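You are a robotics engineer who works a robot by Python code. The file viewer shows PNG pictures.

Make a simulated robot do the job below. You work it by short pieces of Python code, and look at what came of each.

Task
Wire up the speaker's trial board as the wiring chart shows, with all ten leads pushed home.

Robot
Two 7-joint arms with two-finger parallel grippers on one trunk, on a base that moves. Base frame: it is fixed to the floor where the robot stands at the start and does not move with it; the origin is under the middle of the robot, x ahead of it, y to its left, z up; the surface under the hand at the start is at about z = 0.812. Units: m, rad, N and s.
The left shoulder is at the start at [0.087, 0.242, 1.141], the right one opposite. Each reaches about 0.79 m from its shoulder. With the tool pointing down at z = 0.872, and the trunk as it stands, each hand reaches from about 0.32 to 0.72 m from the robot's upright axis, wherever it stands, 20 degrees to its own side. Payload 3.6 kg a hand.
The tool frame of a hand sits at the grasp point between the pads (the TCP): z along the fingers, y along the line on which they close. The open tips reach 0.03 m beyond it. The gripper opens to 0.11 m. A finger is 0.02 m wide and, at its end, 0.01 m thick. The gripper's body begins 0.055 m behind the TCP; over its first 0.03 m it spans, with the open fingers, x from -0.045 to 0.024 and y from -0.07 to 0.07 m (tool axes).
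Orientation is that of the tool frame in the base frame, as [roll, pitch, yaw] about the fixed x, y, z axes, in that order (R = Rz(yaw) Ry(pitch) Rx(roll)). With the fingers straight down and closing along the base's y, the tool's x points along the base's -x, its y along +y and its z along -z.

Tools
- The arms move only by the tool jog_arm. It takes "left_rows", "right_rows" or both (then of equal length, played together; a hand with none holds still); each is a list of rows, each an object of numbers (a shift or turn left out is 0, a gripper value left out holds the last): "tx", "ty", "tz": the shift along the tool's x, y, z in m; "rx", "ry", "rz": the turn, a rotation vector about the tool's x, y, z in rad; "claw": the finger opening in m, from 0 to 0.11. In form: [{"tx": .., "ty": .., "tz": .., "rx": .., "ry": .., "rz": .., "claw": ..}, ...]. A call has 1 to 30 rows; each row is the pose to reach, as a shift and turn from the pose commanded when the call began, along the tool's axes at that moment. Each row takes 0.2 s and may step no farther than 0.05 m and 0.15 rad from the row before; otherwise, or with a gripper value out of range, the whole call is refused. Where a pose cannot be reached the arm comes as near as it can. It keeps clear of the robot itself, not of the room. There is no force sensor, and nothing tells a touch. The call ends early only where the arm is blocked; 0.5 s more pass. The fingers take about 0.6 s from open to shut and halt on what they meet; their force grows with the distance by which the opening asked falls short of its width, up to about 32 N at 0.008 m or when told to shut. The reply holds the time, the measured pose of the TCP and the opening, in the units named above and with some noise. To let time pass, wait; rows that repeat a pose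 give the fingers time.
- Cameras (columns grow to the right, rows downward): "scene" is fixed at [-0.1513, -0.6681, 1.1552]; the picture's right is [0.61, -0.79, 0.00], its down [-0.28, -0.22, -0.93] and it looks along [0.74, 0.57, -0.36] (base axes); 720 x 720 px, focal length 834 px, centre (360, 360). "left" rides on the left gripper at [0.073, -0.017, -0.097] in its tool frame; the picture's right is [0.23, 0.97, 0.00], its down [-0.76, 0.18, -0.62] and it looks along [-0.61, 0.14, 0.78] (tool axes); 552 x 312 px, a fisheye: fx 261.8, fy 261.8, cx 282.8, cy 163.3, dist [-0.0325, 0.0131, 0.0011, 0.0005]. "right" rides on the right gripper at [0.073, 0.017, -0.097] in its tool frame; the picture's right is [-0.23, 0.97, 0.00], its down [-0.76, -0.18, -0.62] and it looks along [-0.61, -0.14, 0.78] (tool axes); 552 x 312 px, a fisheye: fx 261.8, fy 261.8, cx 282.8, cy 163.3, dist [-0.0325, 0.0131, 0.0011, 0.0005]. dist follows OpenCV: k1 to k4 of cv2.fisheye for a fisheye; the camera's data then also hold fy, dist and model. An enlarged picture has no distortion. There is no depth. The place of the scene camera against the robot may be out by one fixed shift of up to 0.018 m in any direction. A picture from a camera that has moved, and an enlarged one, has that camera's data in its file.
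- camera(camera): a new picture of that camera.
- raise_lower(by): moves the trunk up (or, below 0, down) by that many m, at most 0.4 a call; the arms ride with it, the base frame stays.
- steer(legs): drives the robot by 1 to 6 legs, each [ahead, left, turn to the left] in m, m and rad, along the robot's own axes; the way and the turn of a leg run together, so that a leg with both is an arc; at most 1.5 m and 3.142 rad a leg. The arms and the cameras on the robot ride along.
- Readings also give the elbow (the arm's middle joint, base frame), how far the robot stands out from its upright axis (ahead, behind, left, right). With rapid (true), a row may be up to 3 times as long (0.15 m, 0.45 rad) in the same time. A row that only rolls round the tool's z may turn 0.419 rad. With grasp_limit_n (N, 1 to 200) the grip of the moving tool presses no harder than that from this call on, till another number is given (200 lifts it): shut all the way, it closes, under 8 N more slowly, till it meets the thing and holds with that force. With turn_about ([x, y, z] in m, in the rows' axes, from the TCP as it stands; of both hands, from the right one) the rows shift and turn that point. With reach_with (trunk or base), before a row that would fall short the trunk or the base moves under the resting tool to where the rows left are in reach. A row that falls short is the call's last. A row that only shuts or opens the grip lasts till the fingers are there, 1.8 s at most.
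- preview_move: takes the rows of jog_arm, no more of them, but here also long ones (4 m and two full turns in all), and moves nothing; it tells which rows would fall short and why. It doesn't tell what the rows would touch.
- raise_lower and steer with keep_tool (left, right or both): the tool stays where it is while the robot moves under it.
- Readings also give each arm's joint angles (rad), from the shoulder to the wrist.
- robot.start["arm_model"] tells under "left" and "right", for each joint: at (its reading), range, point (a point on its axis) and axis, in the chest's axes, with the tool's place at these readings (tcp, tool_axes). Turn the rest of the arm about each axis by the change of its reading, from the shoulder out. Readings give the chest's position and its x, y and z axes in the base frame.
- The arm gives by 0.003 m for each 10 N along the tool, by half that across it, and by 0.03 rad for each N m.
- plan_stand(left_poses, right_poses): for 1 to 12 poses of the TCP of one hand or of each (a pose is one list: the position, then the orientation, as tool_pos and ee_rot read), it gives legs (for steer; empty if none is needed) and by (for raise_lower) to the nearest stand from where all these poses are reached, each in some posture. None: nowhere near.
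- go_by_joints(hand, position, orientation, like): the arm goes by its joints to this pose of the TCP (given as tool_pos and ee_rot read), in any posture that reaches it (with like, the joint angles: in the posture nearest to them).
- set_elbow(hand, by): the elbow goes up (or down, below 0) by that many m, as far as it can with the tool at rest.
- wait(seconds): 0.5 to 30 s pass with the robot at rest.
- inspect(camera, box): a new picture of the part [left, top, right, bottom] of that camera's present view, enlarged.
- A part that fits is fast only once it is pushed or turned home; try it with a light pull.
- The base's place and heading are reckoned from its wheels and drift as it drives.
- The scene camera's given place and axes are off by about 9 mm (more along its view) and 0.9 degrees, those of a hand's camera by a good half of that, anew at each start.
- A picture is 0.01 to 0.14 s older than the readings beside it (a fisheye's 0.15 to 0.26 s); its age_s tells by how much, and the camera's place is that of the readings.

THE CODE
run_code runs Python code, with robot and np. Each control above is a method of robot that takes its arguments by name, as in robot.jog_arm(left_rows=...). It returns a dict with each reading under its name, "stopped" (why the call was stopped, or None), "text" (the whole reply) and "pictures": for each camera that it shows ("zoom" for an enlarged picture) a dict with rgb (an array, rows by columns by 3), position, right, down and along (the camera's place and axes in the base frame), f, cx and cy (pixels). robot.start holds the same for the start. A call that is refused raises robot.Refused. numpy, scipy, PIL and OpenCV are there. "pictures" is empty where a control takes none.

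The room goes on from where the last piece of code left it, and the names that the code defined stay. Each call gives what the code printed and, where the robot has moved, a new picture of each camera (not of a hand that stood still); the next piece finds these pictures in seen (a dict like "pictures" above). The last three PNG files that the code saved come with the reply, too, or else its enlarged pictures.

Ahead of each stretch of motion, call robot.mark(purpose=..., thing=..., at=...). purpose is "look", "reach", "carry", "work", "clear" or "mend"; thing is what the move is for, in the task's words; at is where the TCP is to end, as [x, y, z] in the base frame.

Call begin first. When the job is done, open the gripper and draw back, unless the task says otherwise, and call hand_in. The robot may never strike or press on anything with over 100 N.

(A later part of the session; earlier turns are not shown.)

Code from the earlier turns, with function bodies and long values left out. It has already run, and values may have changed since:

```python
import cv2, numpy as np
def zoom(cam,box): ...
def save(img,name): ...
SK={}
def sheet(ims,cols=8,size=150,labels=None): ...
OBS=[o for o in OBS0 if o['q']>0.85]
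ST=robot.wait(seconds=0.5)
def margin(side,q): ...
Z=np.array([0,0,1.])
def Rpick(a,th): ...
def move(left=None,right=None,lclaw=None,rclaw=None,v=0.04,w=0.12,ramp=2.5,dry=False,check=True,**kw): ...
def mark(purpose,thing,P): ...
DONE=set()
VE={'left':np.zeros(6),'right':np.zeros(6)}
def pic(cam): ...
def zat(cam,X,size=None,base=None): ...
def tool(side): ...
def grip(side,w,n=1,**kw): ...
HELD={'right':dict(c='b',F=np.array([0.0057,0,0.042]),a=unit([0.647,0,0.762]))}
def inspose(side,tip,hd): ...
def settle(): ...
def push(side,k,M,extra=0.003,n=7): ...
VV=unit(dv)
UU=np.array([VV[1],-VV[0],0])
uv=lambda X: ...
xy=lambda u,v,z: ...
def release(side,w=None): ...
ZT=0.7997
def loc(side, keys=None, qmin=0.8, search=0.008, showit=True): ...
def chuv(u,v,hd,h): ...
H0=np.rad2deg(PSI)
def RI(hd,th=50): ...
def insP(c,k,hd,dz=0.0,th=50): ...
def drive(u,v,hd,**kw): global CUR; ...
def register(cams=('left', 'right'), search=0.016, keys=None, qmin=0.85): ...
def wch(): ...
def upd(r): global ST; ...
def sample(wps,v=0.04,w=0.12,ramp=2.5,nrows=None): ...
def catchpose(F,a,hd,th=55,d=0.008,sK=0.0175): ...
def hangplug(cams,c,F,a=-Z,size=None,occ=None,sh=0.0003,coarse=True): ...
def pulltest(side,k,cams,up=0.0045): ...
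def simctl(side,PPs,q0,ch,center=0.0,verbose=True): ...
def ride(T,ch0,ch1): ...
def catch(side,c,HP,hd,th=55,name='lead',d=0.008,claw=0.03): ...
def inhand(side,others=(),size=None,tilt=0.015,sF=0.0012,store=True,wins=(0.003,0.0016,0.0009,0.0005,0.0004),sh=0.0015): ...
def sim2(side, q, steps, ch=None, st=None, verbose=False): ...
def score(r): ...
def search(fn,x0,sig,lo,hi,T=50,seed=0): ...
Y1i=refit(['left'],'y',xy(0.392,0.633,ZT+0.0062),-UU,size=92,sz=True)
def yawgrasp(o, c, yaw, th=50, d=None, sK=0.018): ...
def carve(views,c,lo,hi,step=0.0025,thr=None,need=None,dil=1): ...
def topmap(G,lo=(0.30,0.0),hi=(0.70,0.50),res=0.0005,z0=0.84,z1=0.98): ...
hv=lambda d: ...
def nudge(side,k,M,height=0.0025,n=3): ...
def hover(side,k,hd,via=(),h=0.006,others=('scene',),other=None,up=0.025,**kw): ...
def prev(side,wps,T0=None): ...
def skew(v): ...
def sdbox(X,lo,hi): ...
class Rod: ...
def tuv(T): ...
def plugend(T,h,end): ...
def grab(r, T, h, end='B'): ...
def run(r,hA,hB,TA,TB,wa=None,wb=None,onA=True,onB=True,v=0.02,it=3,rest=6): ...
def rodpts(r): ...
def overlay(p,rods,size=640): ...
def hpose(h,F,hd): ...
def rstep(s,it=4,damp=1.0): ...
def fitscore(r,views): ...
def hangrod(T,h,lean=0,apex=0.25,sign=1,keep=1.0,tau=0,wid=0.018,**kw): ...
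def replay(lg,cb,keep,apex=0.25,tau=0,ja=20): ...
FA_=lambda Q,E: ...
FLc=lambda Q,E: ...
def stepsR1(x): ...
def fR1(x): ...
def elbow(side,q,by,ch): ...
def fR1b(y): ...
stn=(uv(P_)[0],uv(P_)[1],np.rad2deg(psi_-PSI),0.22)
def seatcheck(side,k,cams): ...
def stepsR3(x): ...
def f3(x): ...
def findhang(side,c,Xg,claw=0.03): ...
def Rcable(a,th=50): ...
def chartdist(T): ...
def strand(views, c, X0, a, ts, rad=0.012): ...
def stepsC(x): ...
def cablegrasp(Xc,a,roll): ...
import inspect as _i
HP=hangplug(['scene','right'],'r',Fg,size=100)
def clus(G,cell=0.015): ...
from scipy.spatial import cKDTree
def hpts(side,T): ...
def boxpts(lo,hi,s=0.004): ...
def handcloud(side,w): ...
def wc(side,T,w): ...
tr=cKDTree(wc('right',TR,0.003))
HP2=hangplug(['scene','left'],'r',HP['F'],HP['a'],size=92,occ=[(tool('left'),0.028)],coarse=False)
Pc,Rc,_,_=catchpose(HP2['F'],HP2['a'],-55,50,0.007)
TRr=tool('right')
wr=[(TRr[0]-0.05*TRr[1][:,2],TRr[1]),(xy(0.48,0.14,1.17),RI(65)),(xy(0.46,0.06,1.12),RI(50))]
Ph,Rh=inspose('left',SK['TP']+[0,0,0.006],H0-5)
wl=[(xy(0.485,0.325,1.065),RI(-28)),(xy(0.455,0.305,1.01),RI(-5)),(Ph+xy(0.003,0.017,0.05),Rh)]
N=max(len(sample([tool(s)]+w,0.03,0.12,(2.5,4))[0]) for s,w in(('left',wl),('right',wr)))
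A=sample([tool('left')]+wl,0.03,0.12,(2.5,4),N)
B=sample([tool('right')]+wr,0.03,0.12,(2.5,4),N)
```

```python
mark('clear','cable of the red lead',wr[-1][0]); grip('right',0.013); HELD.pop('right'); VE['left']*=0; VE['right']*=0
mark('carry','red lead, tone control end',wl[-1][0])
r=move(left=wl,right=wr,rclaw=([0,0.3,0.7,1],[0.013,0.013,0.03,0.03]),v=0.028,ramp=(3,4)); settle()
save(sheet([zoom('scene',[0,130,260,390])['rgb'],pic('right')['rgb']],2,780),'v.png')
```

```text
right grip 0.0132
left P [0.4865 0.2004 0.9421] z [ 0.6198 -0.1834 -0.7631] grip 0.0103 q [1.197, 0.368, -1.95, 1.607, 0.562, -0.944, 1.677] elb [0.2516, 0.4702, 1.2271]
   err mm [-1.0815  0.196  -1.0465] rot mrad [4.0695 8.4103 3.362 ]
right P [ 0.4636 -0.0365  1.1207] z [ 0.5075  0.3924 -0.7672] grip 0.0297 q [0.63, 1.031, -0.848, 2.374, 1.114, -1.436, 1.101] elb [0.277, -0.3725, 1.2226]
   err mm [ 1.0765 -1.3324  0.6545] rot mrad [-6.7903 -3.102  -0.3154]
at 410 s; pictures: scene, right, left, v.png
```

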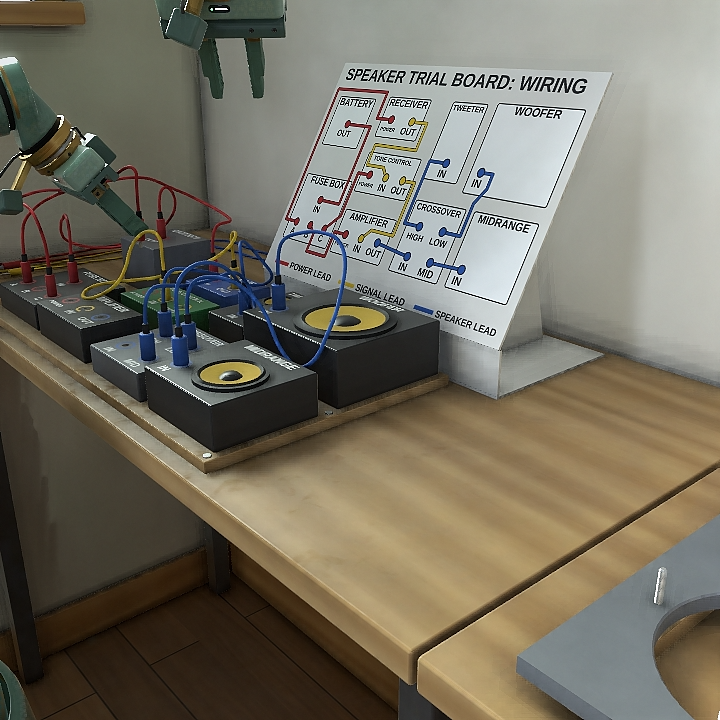

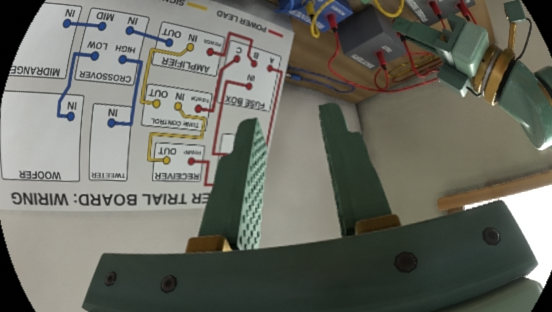

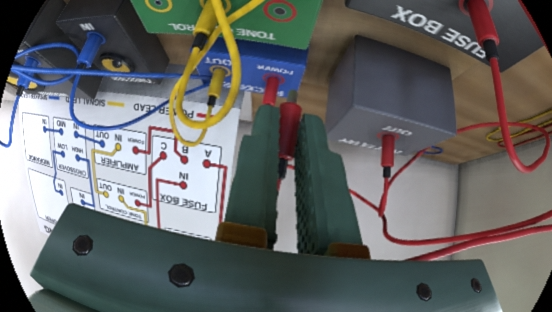

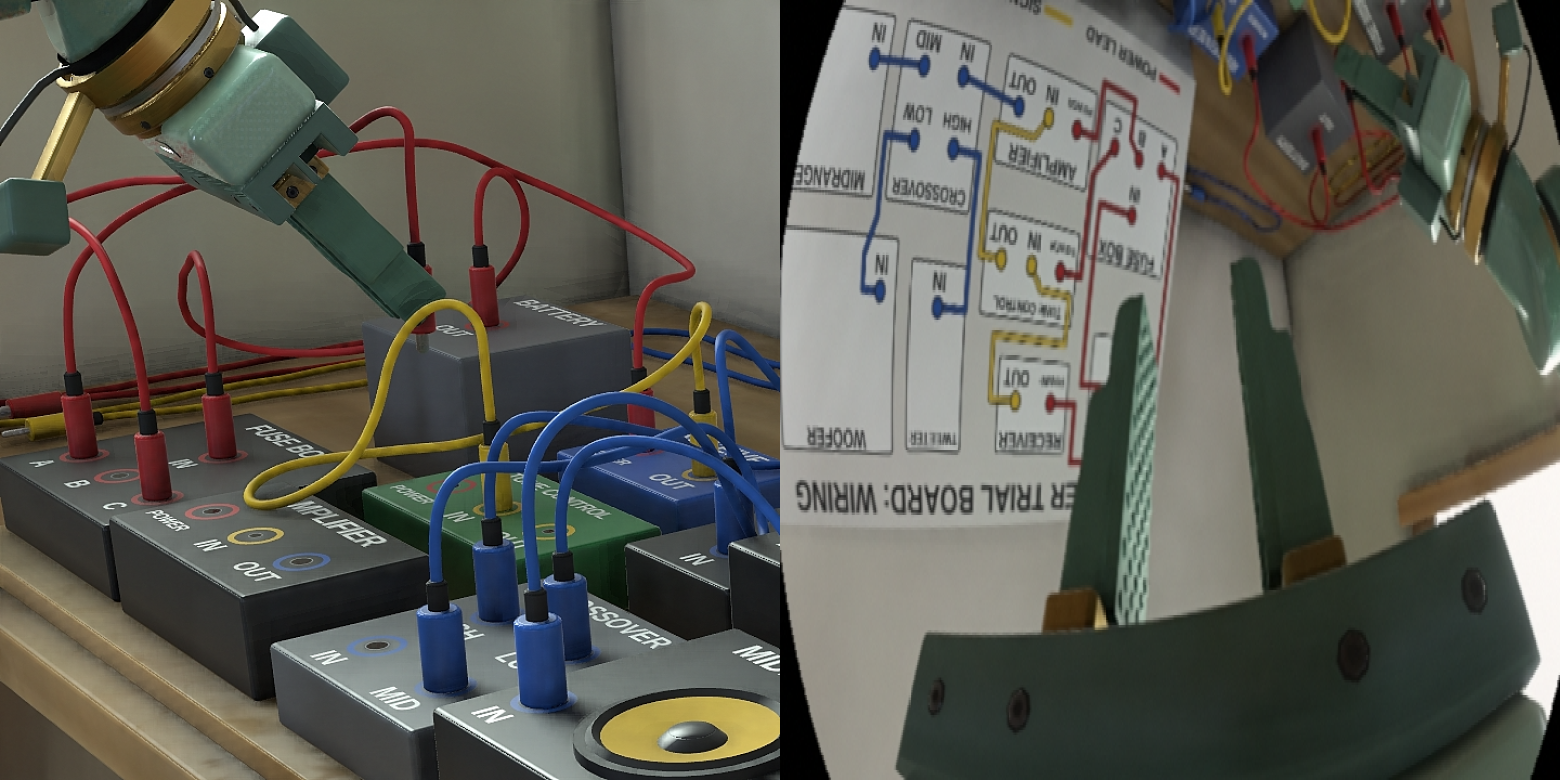

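```python
OBS.extend(loc('left',showit=False))
zs=zat('scene',xy(0.44,0.265,0.885),150); zl=zat('left',xy(0.44,0.26,0.875),190)
G=carve([zs,zl],'y',(0.36,0.20,0.845),(0.55,0.32,0.95),step=0.0015,dil=0)
save(sheet([zs['rgb'],zl['rgb'],topmap(G,lo=(0.33,0.15),hi=(0.58,0.40),res=0.0004)],3,620),'v.png')
```

```text
loc ['TP', 'TO'] [ 0.1 -0.8  0.2 -0.9 -0.2  0.1] res [0.01 0.  ]
at 410 s; pictures: v.png
```

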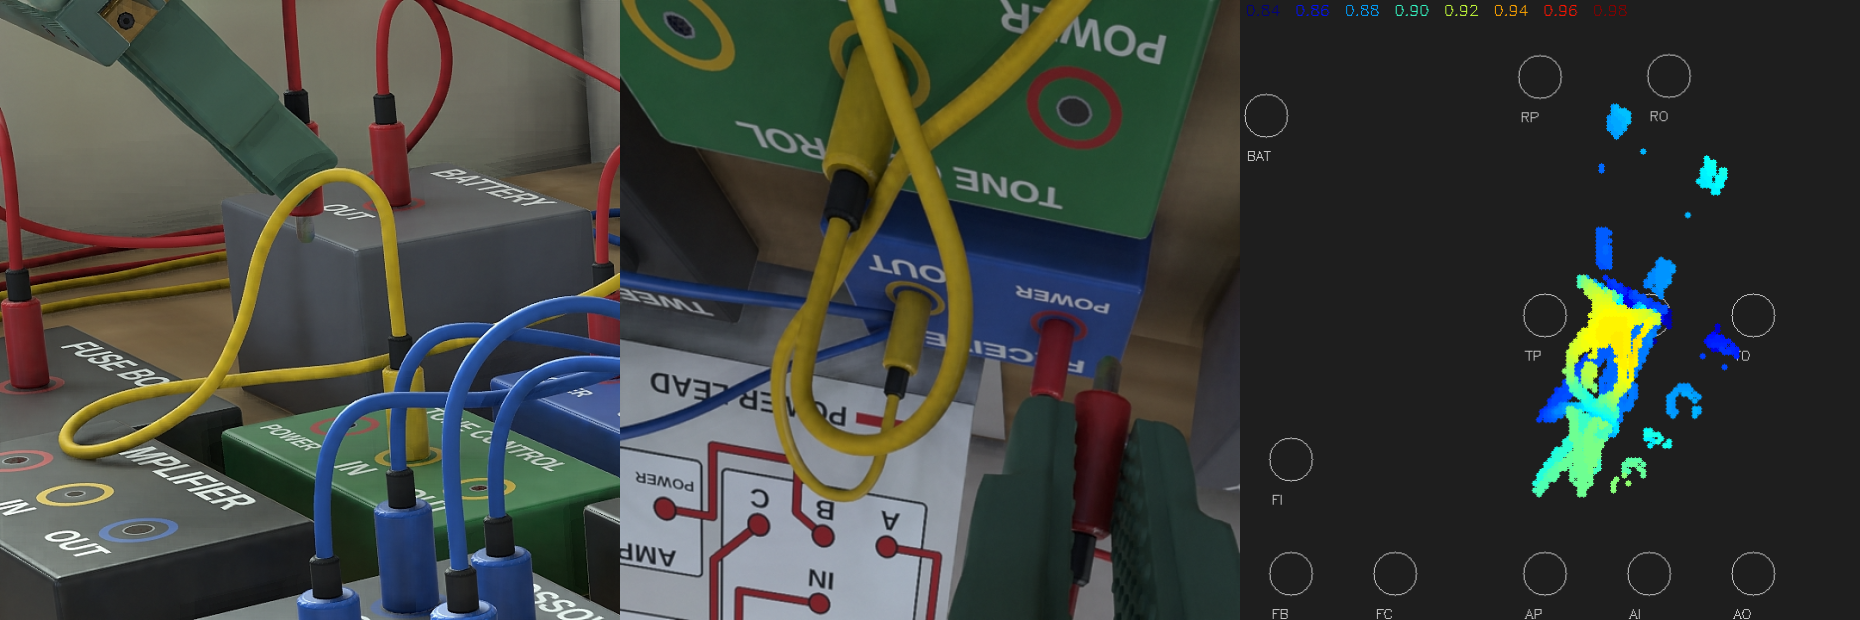

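```python
Ph,Rh=inspose('left',SK['TP']+[0,0,0.005],H0-5)
M=hover('left','TP',-5,via=[(Ph+xy(0,0.016,0.015),Rh),(Ph+xy(0,0.012,0.001),Rh)],h=0.005,up=0,v=0.015)
```

```text
go     err 0.0001 mg 0.61 cl 0.117 q2 0.37 [ 1.07  0.29 -1.95  1.44  0.42 -0.87  1.71] tcp [0.433 0.278 0.892] elb [0.16 0.48 1.2 ]
left P [0.4816 0.1834 0.8917] z [ 0.6275 -0.186  -0.7561] grip 0.0103 q [1.075, 0.288, -1.951, 1.443, 0.422, -0.88, 1.71] elb [0.2426, 0.4405, 1.1943]
   err mm [ 0.4889 -0.7154 -0.4781] rot mrad [ 1.8355 -2.1163  1.7941]
loc ['TO'] [ 0.6  0.1  0.8 -0.7 -0.4  0.6] res [0.01]
left ring q 0.78 off [ 0.01 -0.2   0.  ]
scene ring q 0.48 off [ 0.05 -0.04  0.  ]
along the ray: -0.8 mm [41, 47, 53, 59, 71, 91, 138, 213, 227, 187, 138, 107, 89, 72, 68, 53, 53, 51, 61, 53, 58]
tip - socket mm [0.25 0.57 5.12] axis [-0.0093  0.013  -0.9999] in tool [0.0072 0.0003 0.0387] [0.6638 0.0076 0.7479] was [0.007  0.0003 0.0384] ['31/0.05/-0.09', '56/0.06/0.02'] [-0.02 -0.   -0.05]
at 413 s; pictures: scene, left, meas.png
```

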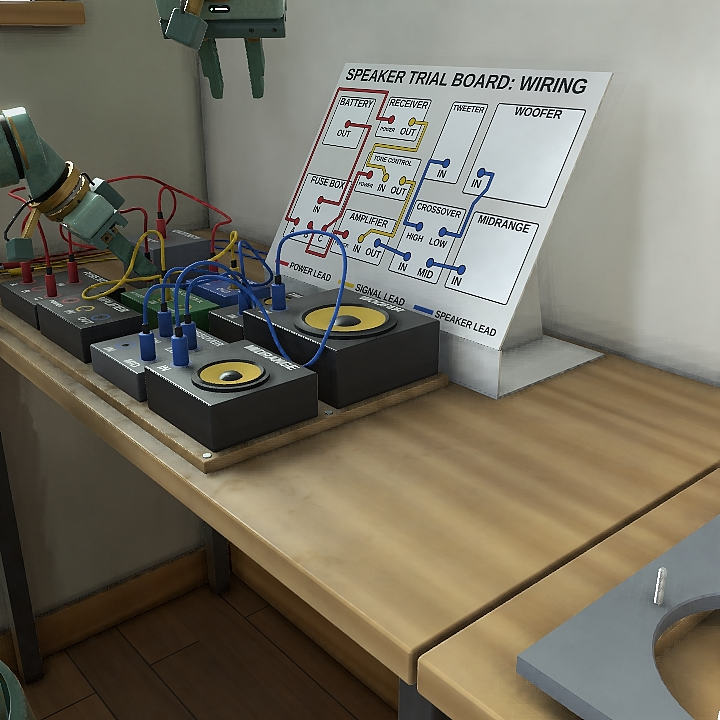

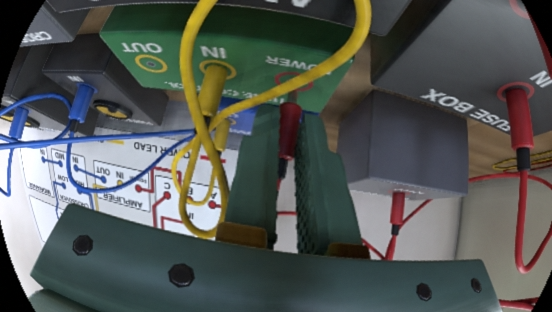

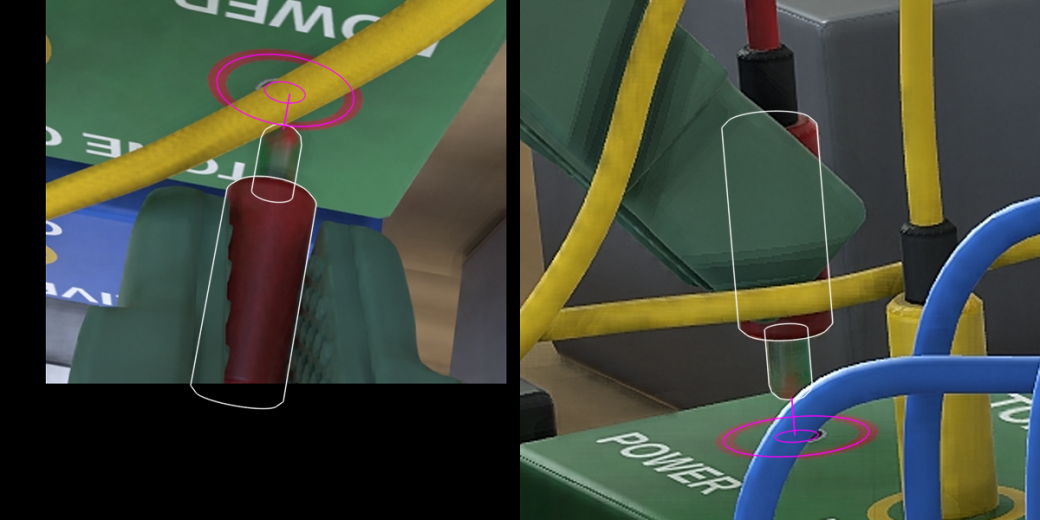

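```python
r=push('left','TP',M,extra=0.0052,n=5)
seatcheck('left','TP',['scene'])
```

```text
asked [ -0.6535  -0.0107 -19.8704] reading moved [ -1.2   0.2 -15.5] grip 0.0103
TP scene F - socket [-0.04  0.03 -0.3 ] ['16/0.06/-0.12']
at 415 s; pictures: scene, left, seat.png
```

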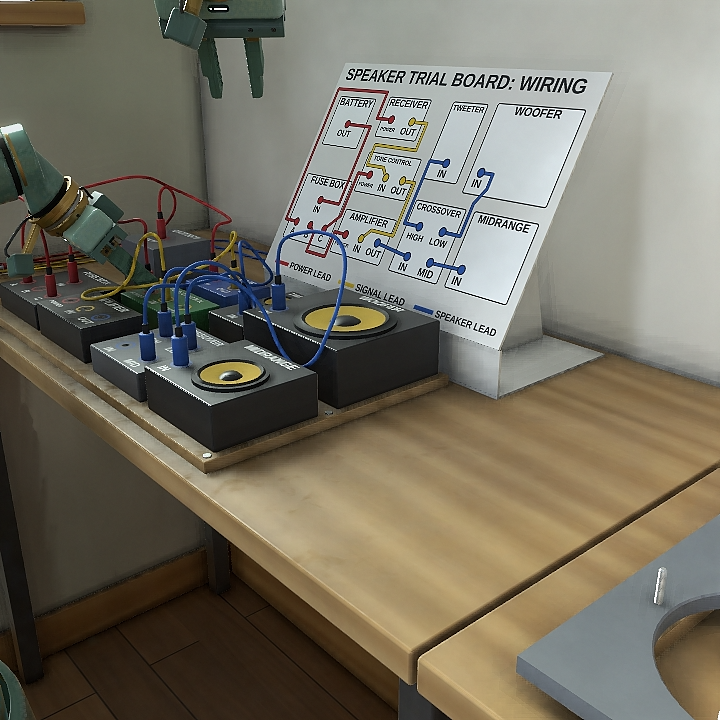

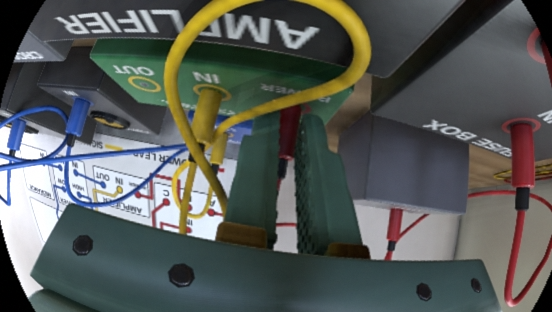

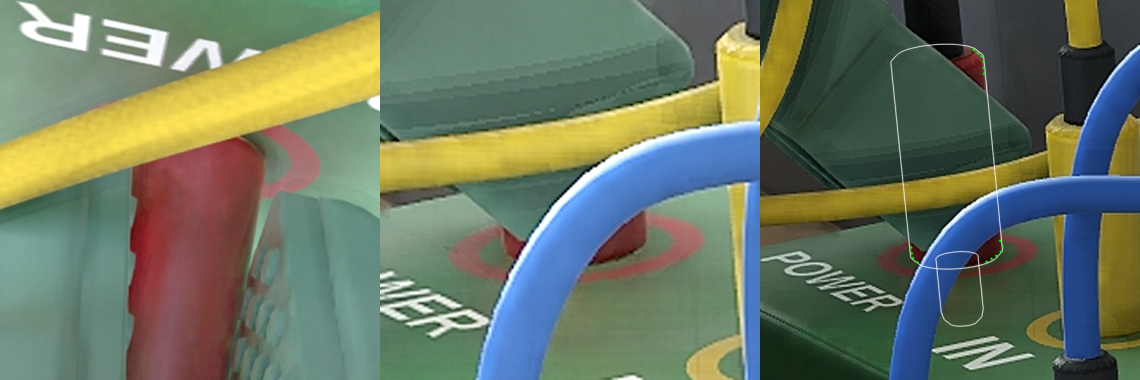

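```python
pulltest('left','TP',['left','scene'],up=0.0062); print(ST['left_tool_pos'])
```

```text
reading moved [ 0.5 -0.1  0.2]
[0.4762, 0.1982, 0.8771]
at 417 s; pictures: scene, seat.png
```

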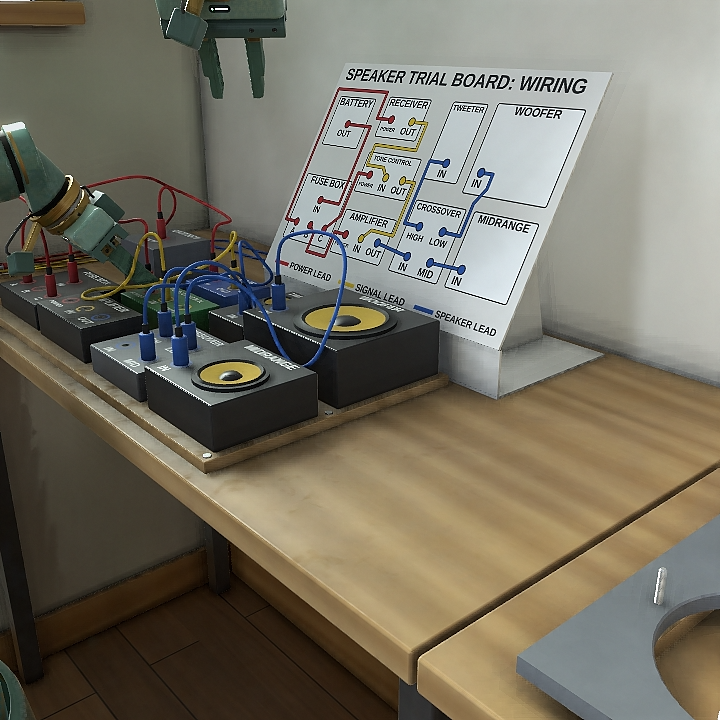

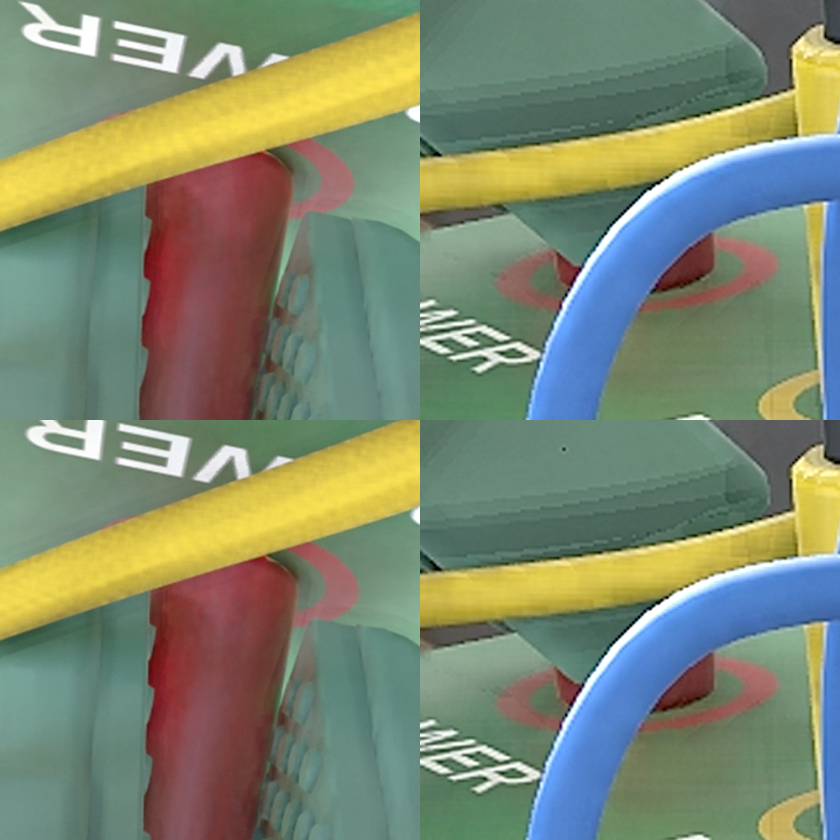

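```python
DONE.add('TP')
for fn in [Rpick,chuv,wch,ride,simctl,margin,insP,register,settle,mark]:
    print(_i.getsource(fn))
print({k:(np.round(uv(Y1i['F']),4),np.round(uv(Y1i['a']),3)) for k in ['i']}); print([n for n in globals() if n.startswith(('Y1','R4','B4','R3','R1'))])
```

```text
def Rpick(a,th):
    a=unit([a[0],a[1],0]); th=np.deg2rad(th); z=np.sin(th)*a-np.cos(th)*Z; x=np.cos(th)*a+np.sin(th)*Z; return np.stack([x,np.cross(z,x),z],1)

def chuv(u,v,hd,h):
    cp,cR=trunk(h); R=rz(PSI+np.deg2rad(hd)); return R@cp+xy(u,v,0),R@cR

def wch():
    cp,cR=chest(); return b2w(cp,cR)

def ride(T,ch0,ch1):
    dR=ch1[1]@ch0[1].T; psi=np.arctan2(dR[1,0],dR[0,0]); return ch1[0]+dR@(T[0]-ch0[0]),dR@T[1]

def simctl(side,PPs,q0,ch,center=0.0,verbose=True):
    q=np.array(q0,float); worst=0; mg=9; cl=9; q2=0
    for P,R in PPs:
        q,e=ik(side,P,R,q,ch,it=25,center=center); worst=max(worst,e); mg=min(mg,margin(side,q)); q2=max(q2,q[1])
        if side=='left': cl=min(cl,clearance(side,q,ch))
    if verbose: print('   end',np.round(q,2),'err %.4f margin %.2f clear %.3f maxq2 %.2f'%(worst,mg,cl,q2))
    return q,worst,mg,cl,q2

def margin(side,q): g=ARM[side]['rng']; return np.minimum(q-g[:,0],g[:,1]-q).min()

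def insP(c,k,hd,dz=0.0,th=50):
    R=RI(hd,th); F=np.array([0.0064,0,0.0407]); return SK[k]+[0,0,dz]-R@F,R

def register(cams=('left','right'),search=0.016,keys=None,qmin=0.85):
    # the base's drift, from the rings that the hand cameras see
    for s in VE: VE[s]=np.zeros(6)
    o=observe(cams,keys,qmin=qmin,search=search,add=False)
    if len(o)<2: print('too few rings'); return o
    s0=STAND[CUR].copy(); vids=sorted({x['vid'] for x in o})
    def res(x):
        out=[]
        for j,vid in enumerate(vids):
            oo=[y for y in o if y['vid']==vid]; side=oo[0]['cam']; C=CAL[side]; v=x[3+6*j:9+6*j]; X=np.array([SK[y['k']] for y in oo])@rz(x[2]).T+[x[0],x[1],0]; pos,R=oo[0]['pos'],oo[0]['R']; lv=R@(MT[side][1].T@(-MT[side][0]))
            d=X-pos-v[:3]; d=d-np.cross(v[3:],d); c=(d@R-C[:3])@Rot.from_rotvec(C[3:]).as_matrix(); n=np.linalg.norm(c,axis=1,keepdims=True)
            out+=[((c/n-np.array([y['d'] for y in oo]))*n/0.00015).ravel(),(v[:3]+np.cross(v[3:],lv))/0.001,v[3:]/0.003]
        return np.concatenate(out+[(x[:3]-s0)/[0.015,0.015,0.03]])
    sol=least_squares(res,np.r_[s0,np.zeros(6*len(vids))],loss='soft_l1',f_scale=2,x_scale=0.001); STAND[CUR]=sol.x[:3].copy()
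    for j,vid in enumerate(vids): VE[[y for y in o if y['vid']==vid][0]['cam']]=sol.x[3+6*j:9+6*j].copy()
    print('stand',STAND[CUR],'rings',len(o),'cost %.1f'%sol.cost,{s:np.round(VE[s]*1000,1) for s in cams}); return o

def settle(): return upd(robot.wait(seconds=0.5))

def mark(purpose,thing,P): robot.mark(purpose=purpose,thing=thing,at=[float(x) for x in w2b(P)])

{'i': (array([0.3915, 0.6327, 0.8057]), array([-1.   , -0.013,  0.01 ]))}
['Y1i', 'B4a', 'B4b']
at 417 s; pictures: none, as the robot has not moved
```

```python
save(sheet([zoom('scene',[0,170,130,300])['rgb'],zoom('right',[330,0,460,110])['rgb'],zoom('left',[400,100,552,252])['rgb']],3,620),'v.png')
```

```text
at 417 s; pictures: v.png
```

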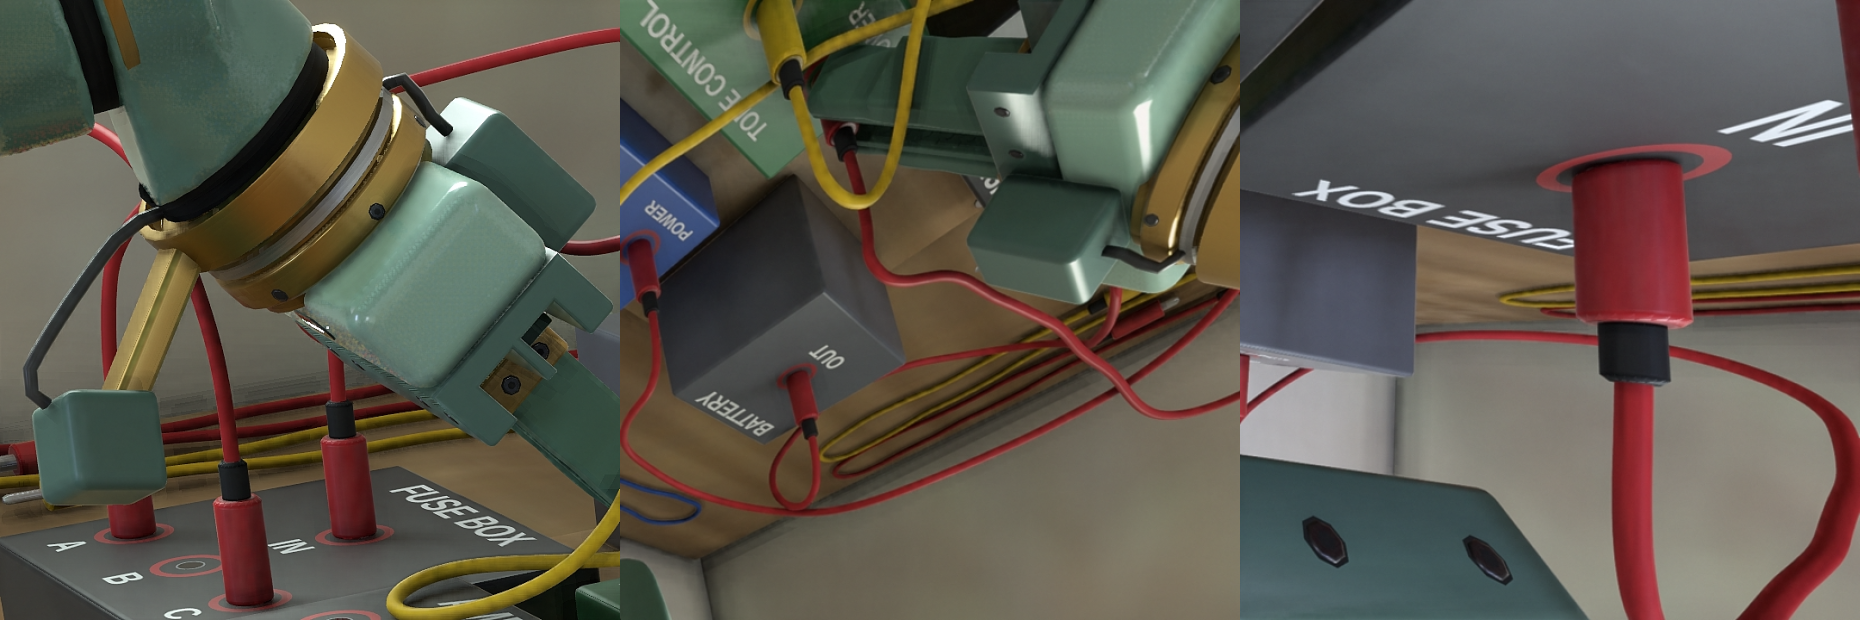

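```python
T=tool('left'); qL=np.array(ST['left_joint angles']); qR=np.array(ST['right_joint angles'])
Y1o=dict(F=xy(0.328,0.661,ZT+0.006),a=xy(-1,0,0))
ret=[(T[0]-0.04*T[1][:,2],T[1]),(xy(0.42,0.28,0.98),T[1])]
def seqY(x,plug,yaw,verbose=False,c='y'):
    A=tuple(x[:4]); (Pg,Rg),_=yawgrasp(plug,c,yaw)
    W1=(xy(x[4],x[5],x[6]),RI(x[7],x[8]))   # pose at stand A after the trunk has come down
    A0=A[:3]+(stn[3],); W1h=(W1[0]+[0,0,stn[3]-A[3]],W1[1]); W0=ride(W1h,chuv(*A0),chuv(*stn))
    L1=(xy(x[9],x[10],x[11]),RI(x[12])); h2=x[13]
    st=[('go',ret+[W0]),('base',A0),('trunk',A[3]),('go',[(Pg+[0,0,0.07],Rg),(Pg+[0,0,0.035],Rg)]),('go',[(Pg,Rg)]),('go',[(Pg+[0,0,0.06],Rg),L1]),('trunk',h2),('go',[(xy(x[14],x[15],1.41),RI(-45)),(xy(0.53,0.25,1.44),RI(-55))])]
    return sim2('left',qL,st,st=stn,verbose=verbose),st
lo=[0.0,-0.05,-25,0.03, 0.42,0.40,1.0,-60,50, 0.45,0.5,0.97,-50,0.2, 0.45,0.5]; hi=[0.10,0.10,20,0.22, 0.6,0.62,1.1,30,110, 0.6,0.62,1.15,20,0.29, 0.58,0.6]
sig=[0.02,0.02,5,0.03, 0.03,0.03,0.03,10,10, 0.03,0.03,0.03,10,0.02,0.03,0.03]
x0=[0.08,0.04,-5,0.09, 0.5,0.52,1.02,-15,80, 0.54,0.55,1.0,-15,0.29,0.52,0.55]
for plug,yaw in((Y1i,0),(Y1o,0),(Y1o,-8)):
    r,_=seqY(x0,plug,yaw,True); print(score(r))
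```

```text
go     err 0.0000 mg 0.34 cl -0.021 q2 1.61 [ 1.93  1.61 -1.96  1.82  2.01 -1.59  0.52] tcp [0.149 0.701 1.15 ] elb [-0.16  0.61  1.36]
  base   err 0.0000 mg 9.00 cl 0.095 q2 0.00 [ 1.93  1.61 -1.96  1.82  2.01 -1.59  0.52] tcp [0.5   0.52  1.153] elb [0.18 0.59 1.36]
  trunk  err 0.0001 mg 0.61 cl 0.033 q2 1.68 [ 1.98  1.68 -1.91  1.89  2.01 -1.63  0.53] tcp [0.5   0.52  1.023] elb [0.18 0.59 1.22]
  go     err 0.0002 mg 0.11 cl 0.033 q2 1.68 [ 1.25  0.89 -2.18  0.41  2.75 -2.19  0.32] tcp [0.426 0.633 0.863] elb [0.37 0.48 1.13]
  go     err 0.0100 mg 0.07 cl 0.051 q2 0.89 [ 1.12  0.79 -2.15  0.23  2.77 -2.14  0.22] tcp [0.42  0.628 0.832] elb [0.37 0.46 1.09]
  go     err 0.0002 mg 0.10 cl 0.030 q2 1.83 [ 1.94  1.83 -2.04  1.83  1.8  -0.8  -0.01] tcp [0.54 0.55 1.  ] elb [0.14 0.59 1.21]
  trunk  err 0.0002 mg 0.45 cl 0.037 q2 1.80 [ 1.9   1.75 -2.11  1.77  1.81 -0.77 -0.01] tcp [0.54 0.55 1.2 ] elb [0.14 0.59 1.41]
  go     err 0.0000 mg 0.34 cl 0.063 q2 1.78 [ 2.11  1.24 -1.66  2.04  2.32 -1.36  0.35] tcp [0.53 0.25 1.44] elb [0.27 0.55 1.5 ]
-0.5309413016422093
  go     err 0.0000 mg 0.34 cl -0.021 q2 1.61 [ 1.93  1.61 -1.96  1.82  2.01 -1.59  0.52] tcp [0.149 0.701 1.15 ] elb [-0.16  0.61  1.36]
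  base   err 0.0000 mg 9.00 cl 0.095 q2 0.00 [ 1.93  1.61 -1.96  1.82  2.01 -1.59  0.52] tcp [0.5   0.52  1.153] elb [0.18 0.59 1.36]
  trunk  err 0.0001 mg 0.61 cl 0.033 q2 1.68 [ 1.98  1.68 -1.91  1.89  2.01 -1.63  0.53] tcp [0.5   0.52  1.023] elb [0.18 0.59 1.22]
  go     err 0.0001 mg 0.31 cl 0.024 q2 1.68 [ 1.35  1.15 -2.22  0.81  2.55 -2.    0.32] tcp [0.362 0.661 0.863] elb [0.32 0.54 1.17]
  go     err 0.0001 mg 0.25 cl 0.024 q2 1.15 [ 1.18  1.03 -2.2   0.6   2.62 -1.94  0.2 ] tcp [0.362 0.661 0.828] elb [0.33 0.52 1.13]
  go     err 0.0001 mg 0.25 cl 0.017 q2 1.83 [ 1.99  1.83 -2.08  1.83  1.79 -0.81 -0.01] tcp [0.54 0.55 1.  ] elb [0.14 0.59 1.2 ]
  trunk  err 0.0002 mg 0.41 cl 0.037 q2 1.81 [ 1.95  1.76 -2.15  1.77  1.8  -0.79 -0.  ] tcp [0.54 0.55 1.2 ] elb [0.14 0.59 1.41]
  go     err 0.0000 mg 0.34 cl 0.063 q2 1.78 [ 2.15  1.24 -1.7   2.04  2.33 -1.35  0.34] tcp [0.53 0.25 1.44] elb [0.27 0.55 1.5 ]
-0.16235540735966625
  go     err 0.0000 mg 0.34 cl -0.021 q2 1.61 [ 1.93  1.61 -1.96  1.82  2.01 -1.59  0.52] tcp [0.149 0.701 1.15 ] elb [-0.16  0.61  1.36]
  base   err 0.0000 mg 9.00 cl 0.095 q2 0.00 [ 1.93  1.61 -1.96  1.82  2.01 -1.59  0.52] tcp [0.5   0.52  1.153] elb [0.18 0.59 1.36]
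  trunk  err 0.0001 mg 0.61 cl 0.033 q2 1.68 [ 1.98  1.68 -1.91  1.89  2.01 -1.63  0.53] tcp [0.5   0.52  1.023] elb [0.18 0.59 1.22]
  go     err 0.0001 mg 0.34 cl 0.031 q2 1.68 [ 1.4   1.19 -2.22  0.97  2.39 -1.96  0.31] tcp [0.362 0.658 0.863] elb [0.31 0.54 1.18]
  go     err 0.0000 mg 0.34 cl 0.031 q2 1.19 [ 1.26  1.09 -2.21  0.81  2.43 -1.86  0.21] tcp [0.362 0.658 0.828] elb [0.33 0.53 1.15]
  go     err 0.0000 mg 0.33 cl 0.025 q2 1.83 [ 1.98  1.83 -2.07  1.83  1.79 -0.81 -0.01] tcp [0.54 0.55 1.  ] elb [0.14 0.59 1.2 ]
  trunk  err 0.0002 mg 0.42 cl 0.037 q2 1.81 [ 1.94  1.75 -2.15  1.77  1.8  -0.78 -0.  ] tcp [0.54 0.55 1.2 ] elb [0.14 0.59 1.41]
  go     err 0.0000 mg 0.34 cl 0.063 q2 1.78 [ 2.14  1.24 -1.7   2.04  2.33 -1.35  0.34] tcp [0.53 0.25 1.44] elb [0.27 0.55 1.5 ]
-0.10718958497155802
at 417 s; pictures: none, as the robot has not moved
```

```python
def seqY(x,plug,verbose=False,c='y',q=None,ret_=None,st0=None):
    st0=st0 or stn; A=tuple(x[:4]); (Pg,Rg),_=yawgrasp(plug,c,x[16])
    W0=(xy(x[17],x[18],1.05+st0[3]-A[3]),RI(x[19],x[20])); W1=(xy(x[4],x[5],x[6]),RI(x[7],x[8]))
    A0=A[:3]+(st0[3],); L1=(xy(x[9],x[10],x[11]),RI(x[12],x[21])); h2=x[13]
    st=[('go',(ret_ or ret)+[W0]),('base',A0),('trunk',A[3]),('go',[W1,(Pg+[0,0,0.08],Rg),(Pg+[0,0,0.035],Rg)]),('go',[(Pg,Rg)]),('go',[(Pg+[0,0,0.06],Rg),L1]),('trunk',h2),('go',[(xy(x[14],x[15],1.41),RI(-45)),(xy(0.53,0.25,1.44),RI(-55))])]
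    return sim2('left',qL if q is None else q,st,st=st0,verbose=verbose),st
lo=[0.0,-0.05,-25,0.03, 0.42,0.40,1.0,-60,50, 0.42,0.53,0.97,-50,0.2, 0.45,0.5,-14, 0.38,0.25,-30,40,50]; hi=[0.10,0.10,20,0.22, 0.6,0.62,1.1,30,110, 0.6,0.62,1.15,20,0.29, 0.58,0.6,0, 0.55,0.5,30,90,120]
sig=[0.02,0.02,5,0.03, 0.03,0.03,0.03,10,10, 0.03,0.03,0.03,10,0.02,0.03,0.03,3, 0.03,0.03,10,10,10]
x0=[0.08,0.03,-3,0.12, 0.5,0.5,1.02,-15,90, 0.54,0.55,1.0,-15,0.29,0.52,0.55,-10, 0.45,0.42,0,60,70]
xY=search(lambda x:score(seqY(x,Y1o)[0])+0.3*x[3],x0,sig,lo,hi,T=100); r,stY=seqY(xY,Y1o,True)
```

```text
runs 356 score 0.314 [0.1, 0.084, -1.641, 0.177, 0.511, 0.456, 1.001, 30.0, 105.06, 0.522, 0.562, 1.019, -15.408, 0.257, 0.58, 0.6, -14.0, 0.435, 0.5, 28.205, 63.398, 96.341]
  go     err 0.0000 mg 0.63 cl 0.086 q2 0.70 [ 1.57  0.7  -1.83  1.65  1.42 -1.29  1.59] tcp [0.435 0.5   1.093] elb [0.11 0.58 1.34]
  base   err 0.0000 mg 9.00 cl 0.138 q2 0.00 [ 1.57  0.7  -1.83  1.65  1.42 -1.29  1.59] tcp [0.667 0.285 1.096] elb [0.41 0.5  1.35]
  trunk  err 0.0000 mg 0.74 cl 0.138 q2 0.71 [ 1.58  0.71 -1.82  1.68  1.42 -1.3   1.6 ] tcp [0.667 0.285 1.054] elb [0.41 0.5  1.3 ]
  go     err 0.0000 mg 0.52 cl 0.038 q2 1.16 [ 1.06  0.95 -2.03  0.86  2.25 -1.82  0.3 ] tcp [0.362 0.656 0.863] elb [0.32 0.56 1.2 ]
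  go     err 0.0001 mg 0.54 cl 0.038 q2 0.95 [ 0.94  0.81 -2.    0.59  2.27 -1.77  0.17] tcp [0.362 0.656 0.828] elb [0.33 0.53 1.16]
  go     err 0.0001 mg 0.53 cl 0.038 q2 1.28 [ 1.53  1.28 -1.81  1.55  2.03 -1.61  0.52] tcp [0.522 0.562 1.019] elb [0.27 0.61 1.3 ]
  trunk  err 0.0000 mg 0.74 cl 0.058 q2 1.27 [ 1.5   1.26 -1.82  1.52  2.04 -1.61  0.51] tcp [0.522 0.562 1.098] elb [0.27 0.61 1.38]
  go     err 0.0000 mg 0.33 cl 0.046 q2 1.45 [ 2.    1.05 -1.42  2.03  2.32 -1.45  0.56] tcp [0.53 0.25 1.44] elb [0.32 0.58 1.48]
at 417 s; pictures: none, as the robot has not moved
```

```python
def hangat(T,dlt=-30):
    z=T[1][:,2]; hd=np.rad2deg(np.arctan2(z@VV,z@UU)); return T[0]+0.055*hv(hd+dlt)-[0,0,0.425]
def seqB(x,qLtop,A,Ttop,ka,ha,kb,hb,c,qR0,stR0,verbose=False):
    B=tuple(x[:4]); TB=ride(Ttop,chuv(*A),chuv(*B)); F=hangat(TB); Pc,Rc,_,_=catchpose(F,-Z,x[4],55,0.007)
    hold=(xy(x[5],x[6],x[7]),RI(x[8])); Ia=insP(c,ka,ha); Ib=insP(c,kb,hb,th=55); up=np.array([0,0,0.1])
    l=sim2('left',qLtop,[('base',B),('go',[hold]),('go',[(Ia[0]+up,Ia[1]),Ia])],ch=chuv(*A),st=A,verbose=verbose)
    r=sim2('right',qR0,[('base',B),('go',[(Pc-0.08*hv(x[4]),Rc),(Pc,Rc)]),('go',[(Ib[0]+up,Ib[1]),Ib])],ch=chuv(*stR0),st=stR0,verbose=verbose)
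    if verbose: print('plug hangs',np.round(uv(F),3))
    return l,r,F
def full(x,verbose=False):
    h=x[3]; A=(x[0],x[1],x[2],h); (Pg,Rg),_=yawgrasp(Y1o,'y',x[4])
    W0=(xy(x[5],x[6],1.06+stn[3]-h),RI(x[7],x[8])); W1=(xy(x[9],x[10],1.02),RI(x[11],x[12])); L1=(xy(x[13],x[14],1.05),RI(x[15],x[16])); Ttop=(xy(x[17],x[18],1.445),RI(x[19]))
    st=[('go',ret+[W0]),('base',A[:3]+(stn[3],)),('trunk',h),('go',[W1,(Pg+[0,0,0.08],Rg),(Pg+[0,0,0.035],Rg)]),('go',[(Pg,Rg)]),('go',[(Pg+[0,0,0.06],Rg),L1,(xy(x[20],x[21],1.41),RI(-40)),Ttop])]
    r=sim2('left',qL,st,st=stn,verbose=verbose); return r,st,A,Ttop
lo=[0.05,0.0,-20,0.22,-16, 0.38,0.25,-30,45, 0.42,0.35,-30,50, 0.42,0.53,-50,50, 0.52,0.2,-70, 0.45,0.5]; hi=[0.10,0.12,15,0.22,0, 0.5,0.5,30,90, 0.6,0.6,40,120, 0.58,0.62,20,120, 0.62,0.35,-45, 0.6,0.6]
sig=[0.02,0.02,5,0.0,3, 0.03,0.03,10,10, 0.03,0.03,10,10, 0.03,0.03,10,10, 0.03,0.03,6, 0.03,0.03]
x0=[0.1,0.084,-2,0.22,-14, 0.435,0.48,25,63, 0.51,0.456,30,105, 0.52,0.56,-15,96, 0.58,0.26,-55, 0.58,0.58]
xF=search(lambda x:score(full(x)[0]),x0,sig,lo,hi,T=80); r,stY,A,Ttop=full(xF,True)
```

```text
runs 286 score 0.266 [0.1, 0.111, -5.275, 0.22, -16.0, 0.38, 0.5, 26.616, 52.136, 0.537, 0.364, -21.97, 112.099, 0.562, 0.556, -42.841, 120.0, 0.567, 0.288, -45.0, 0.6, 0.549]
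  go     err 0.0000 mg 0.56 cl 0.061 q2 0.88 [ 1.4   0.88 -1.81  1.95  0.94 -1.28  1.83] tcp [0.38 0.5  1.06] elb [0.05 0.61 1.31]
  base   err 0.0000 mg 9.00 cl 0.105 q2 0.00 [ 1.4   0.88 -1.81  1.95  0.94 -1.28  1.83] tcp [0.63  0.302 1.064] elb [0.39 0.55 1.31]
  trunk  err 0.0000 mg 0.56 cl 0.105 q2 0.88 [ 1.4   0.88 -1.81  1.95  0.94 -1.28  1.83] tcp [0.63  0.302 1.064] elb [0.39 0.55 1.31]
  go     err 0.0001 mg 0.44 cl 0.040 q2 1.06 [ 0.95  0.89 -2.1   0.8   2.28 -1.66  0.25] tcp [0.362 0.656 0.863] elb [0.34 0.56 1.22]
  go     err 0.0002 mg 0.40 cl 0.040 q2 0.89 [ 0.8   0.71 -2.04  0.44  2.35 -1.66  0.09] tcp [0.361 0.656 0.829] elb [0.34 0.52 1.17]
  go     err 0.0001 mg 0.40 cl 0.040 q2 1.39 [ 2.2   1.05 -1.53  1.92  2.33 -1.55  0.72] tcp [0.567 0.288 1.445] elb [0.33 0.59 1.47]
at 417 s; pictures: none, as the robot has not moved
```

```python
def sc2(r): return min(r['mg'],0.35)+3*min(r['cl']-0.04,0)-20*r['err']-0.5*max(r['q2']-1.45,0)
lo[3]=hi[3]=0.18; lo[4]=-13; hi[1]=0.10; x0=np.clip(xF,lo,hi)
xF=search(lambda x:sc2(full(x)[0])-0.001*abs(x[2]),x0,sig,lo,hi,T=50); r,stY,A,Ttop=full(xF,True); qLtop=r['q']
def fB(x,verbose=False):
    l,r,F=seqB(x,qLtop,A,Ttop,'AI',-5,'TO',8,'y',qR,stn,verbose); U=uv(F)
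    return min(sc2(l),sc2(r))-max(0,abs(U[1]-0.17)-0.06)-max(0,abs(U[0]-0.48)-0.04)
xB=search(fB,[0.0,0.02,5,0.18,40,0.46,0.42,1.05,-20],[0.02,0.02,5,0,5,0.02,0.02,0.02,8],[-0.08,-0.08,-10,0.18,25,0.42,0.36,1.03,-50],[0.05,0.1,25,0.18,55,0.52,0.45,1.12,10],T=50); fB(xB,True)
```

```text
runs 151 score 0.334 [0.093, 0.1, 0.759, 0.18, -12.339, 0.408, 0.479, 19.342, 55.651, 0.541, 0.35, -7.771, 115.981, 0.534, 0.53, -40.399, 120.0, 0.598, 0.24, -45.789, 0.59, 0.5]
  go     err 0.0000 mg 0.59 cl 0.078 q2 0.82 [ 1.55  0.82 -1.84  1.9   1.17 -1.23  1.62] tcp [0.408 0.479 1.1  ] elb [0.08 0.6  1.34]
  base   err 0.0000 mg 9.00 cl 0.124 q2 0.00 [ 1.55  0.82 -1.84  1.9   1.17 -1.23  1.62] tcp [0.618 0.316 1.104] elb [0.36 0.55 1.34]
  trunk  err 0.0000 mg 0.59 cl 0.095 q2 0.83 [ 1.56  0.83 -1.83  1.92  1.17 -1.24  1.63] tcp [0.618 0.316 1.064] elb [0.36 0.56 1.3 ]
  go     err 0.0001 mg 0.42 cl 0.036 q2 0.98 [ 1.1   0.85 -2.08  0.79  2.32 -1.85  0.32] tcp [0.362 0.657 0.863] elb [0.32 0.56 1.2 ]
  go     err 0.0001 mg 0.42 cl 0.036 q2 0.85 [ 0.95  0.69 -2.04  0.46  2.35 -1.82  0.17] tcp [0.362 0.657 0.829] elb [0.32 0.52 1.15]
  go     err 0.0001 mg 0.37 cl 0.036 q2 1.18 [ 2.18  0.71 -1.49  1.57  2.37 -1.55  0.62] tcp [0.598 0.24  1.445] elb [0.35 0.53 1.46]
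runs 347 score 0.139 [0.021, 0.024, 14.179, 0.18, 46.556, 0.42, 0.445, 1.03, -17.397]
  base   err 0.0000 mg 9.00 cl 0.189 q2 0.00 [ 2.18  0.71 -1.49  1.57  2.37 -1.55  0.62] tcp [0.479 0.278 1.445] elb [0.17 0.5  1.46]
  go     err 0.0000 mg 0.48 cl 0.070 q2 1.24 [ 1.37  1.24 -1.76  1.9   1.29 -0.6   0.46] tcp [0.42  0.445 1.03 ] elb [0.05 0.58 1.29]
  go     err 0.0000 mg 0.16 cl 0.062 q2 1.24 [ 0.81  0.77 -1.77  2.08  0.27 -1.3   1.84] tcp [0.328 0.237 0.889] elb [0.11 0.5  1.14]
  base   err 0.0000 mg 9.00 cl 9.000 q2 0.00 [ 0.63  1.03 -0.85  2.37  1.12 -1.44  1.1 ] tcp [ 0.468 -0.068  1.078] elb [ 0.29 -0.42  1.18]
  go     err 0.0000 mg 0.14 cl 9.000 q2 1.03 [ 0.96  0.09 -1.12  1.59  1.02 -1.67  1.14] tcp [0.492 0.216 1.056] elb [ 0.37 -0.14  1.14]
  go     err 0.0000 mg 0.34 cl 9.000 q2 0.09 [ 0.68 -0.06 -1.34  1.29  0.5  -1.69  1.94] tcp [0.435 0.19  0.881] elb [ 0.29 -0.11  1.08]
plug hangs [0.505 0.229 1.02 ]
at 417 s; pictures: none, as the robot has not moved
```

```python
A=(0.095,0.098,0.0,0.18); B=(0.015,0.024,13.0,0.18)
W0=(xy(0.41,0.40,1.11),RI(15,58)); wl=[(T[0]-0.04*T[1][:,2],T[1]),(xy(0.405,0.28,1.02),T[1]),(xy(0.405,0.31,1.09),RI(3,54)),W0]
r=sim2('left',qL,[('go',wl)]+[('base',A[:3]+(0.22,))]+stY[2:],st=stn,verbose=True)
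mark('clear','red lead, tone control end',W0[0]); release('left'); VE['left']*=0
r=move(left=wl,lclaw=([0,0.3,0.7,1],[0.021,0.021,0.026,0.026]),v=0.035,ramp=(2.5,3))
```

```text
go     err 0.0000 mg 0.49 cl 0.095 q2 0.67 [ 1.53  0.67 -1.78  1.96  1.26 -1.4   1.74] tcp [0.41 0.4  1.11] elb [0.12 0.58 1.34]
  base   err 0.0000 mg 9.00 cl 0.153 q2 0.00 [ 1.53  0.67 -1.78  1.96  1.26 -1.4   1.74] tcp [0.593 0.233 1.114] elb [0.39 0.51 1.34]
  trunk  err 0.0000 mg 0.53 cl 0.129 q2 0.68 [ 1.55  0.68 -1.77  1.98  1.26 -1.41  1.75] tcp [0.593 0.233 1.074] elb [0.4  0.51 1.3 ]
  go     err 0.0001 mg 0.43 cl 0.035 q2 1.02 [ 1.06  0.88 -2.01  0.81  2.28 -1.87  0.34] tcp [0.362 0.657 0.863] elb [0.32 0.56 1.2 ]
  go     err 0.0001 mg 0.46 cl 0.036 q2 0.88 [ 0.94  0.72 -1.97  0.5   2.3  -1.83  0.19] tcp [0.362 0.657 0.828] elb [0.32 0.53 1.15]
  go     err 0.0002 mg 0.37 cl 0.036 q2 1.20 [ 2.14  0.73 -1.42  1.59  2.35 -1.61  0.66] tcp [0.598 0.24  1.445] elb [0.35 0.53 1.45]
left grip 0.0217
left P [0.4854 0.308  1.1085] z [ 0.5286  0.0296 -0.8484] grip 0.0254 q [1.557, 0.661, -1.806, 1.953, 1.26, -1.374, 1.74] elb [0.2234, 0.5502, 1.3395]
   err mm [ 2.3771  0.1116 -1.4506] rot mrad [-1.3733  0.5302  1.7467]
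at 421 s; pictures: scene, left
```

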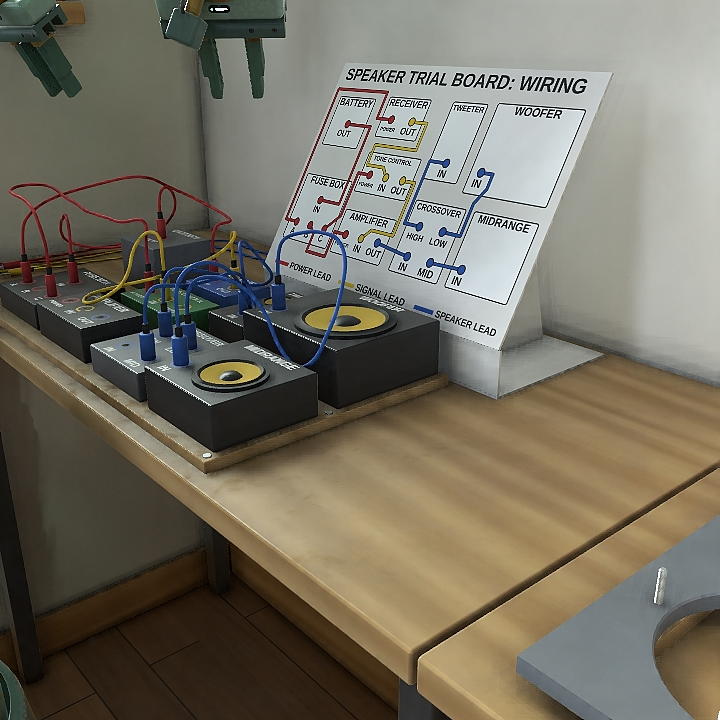

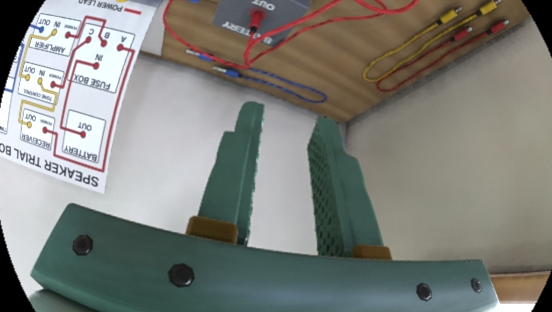

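```python
V0=[pic('left'),pic('right'),zat('scene',xy(0.43,0.42,0.92),260)]
zl=zat('left',xy(0.40,0.665,ZT),130); save(sheet([zl['rgb'],V0[2]['rgb']],2,700),'v.png')
Pg=yawgrasp(Y1o,'y',-12)[0][0]; mark('reach','last yellow signal lead',Pg)
r=drive(*A[:3]); print(r['stopped']); r=upd(robot.raise_lower(by=-0.04)); print(r['stopped']); settle(); stn=A
print(uv(tool('left')[0]),uv(tool('right')[0]),ST['left_joint angles'],wch()[0]-chuv(*A)[0])
```

```text
leg [ 0.0924 -0.0001] -0.4041261272590506 now [0.1001 0.1002 0.    ] -0.8046768865642584
None
None
[0.5967 0.2298 1.0695] [ 0.5049 -0.1017  1.0818] [1.269, 0.684, -1.442, 1.981, 1.253, -1.625, 1.67] [ 0.0027  0.0018 -0.0018]
at 424 s; pictures: scene, right, left, v.png
```

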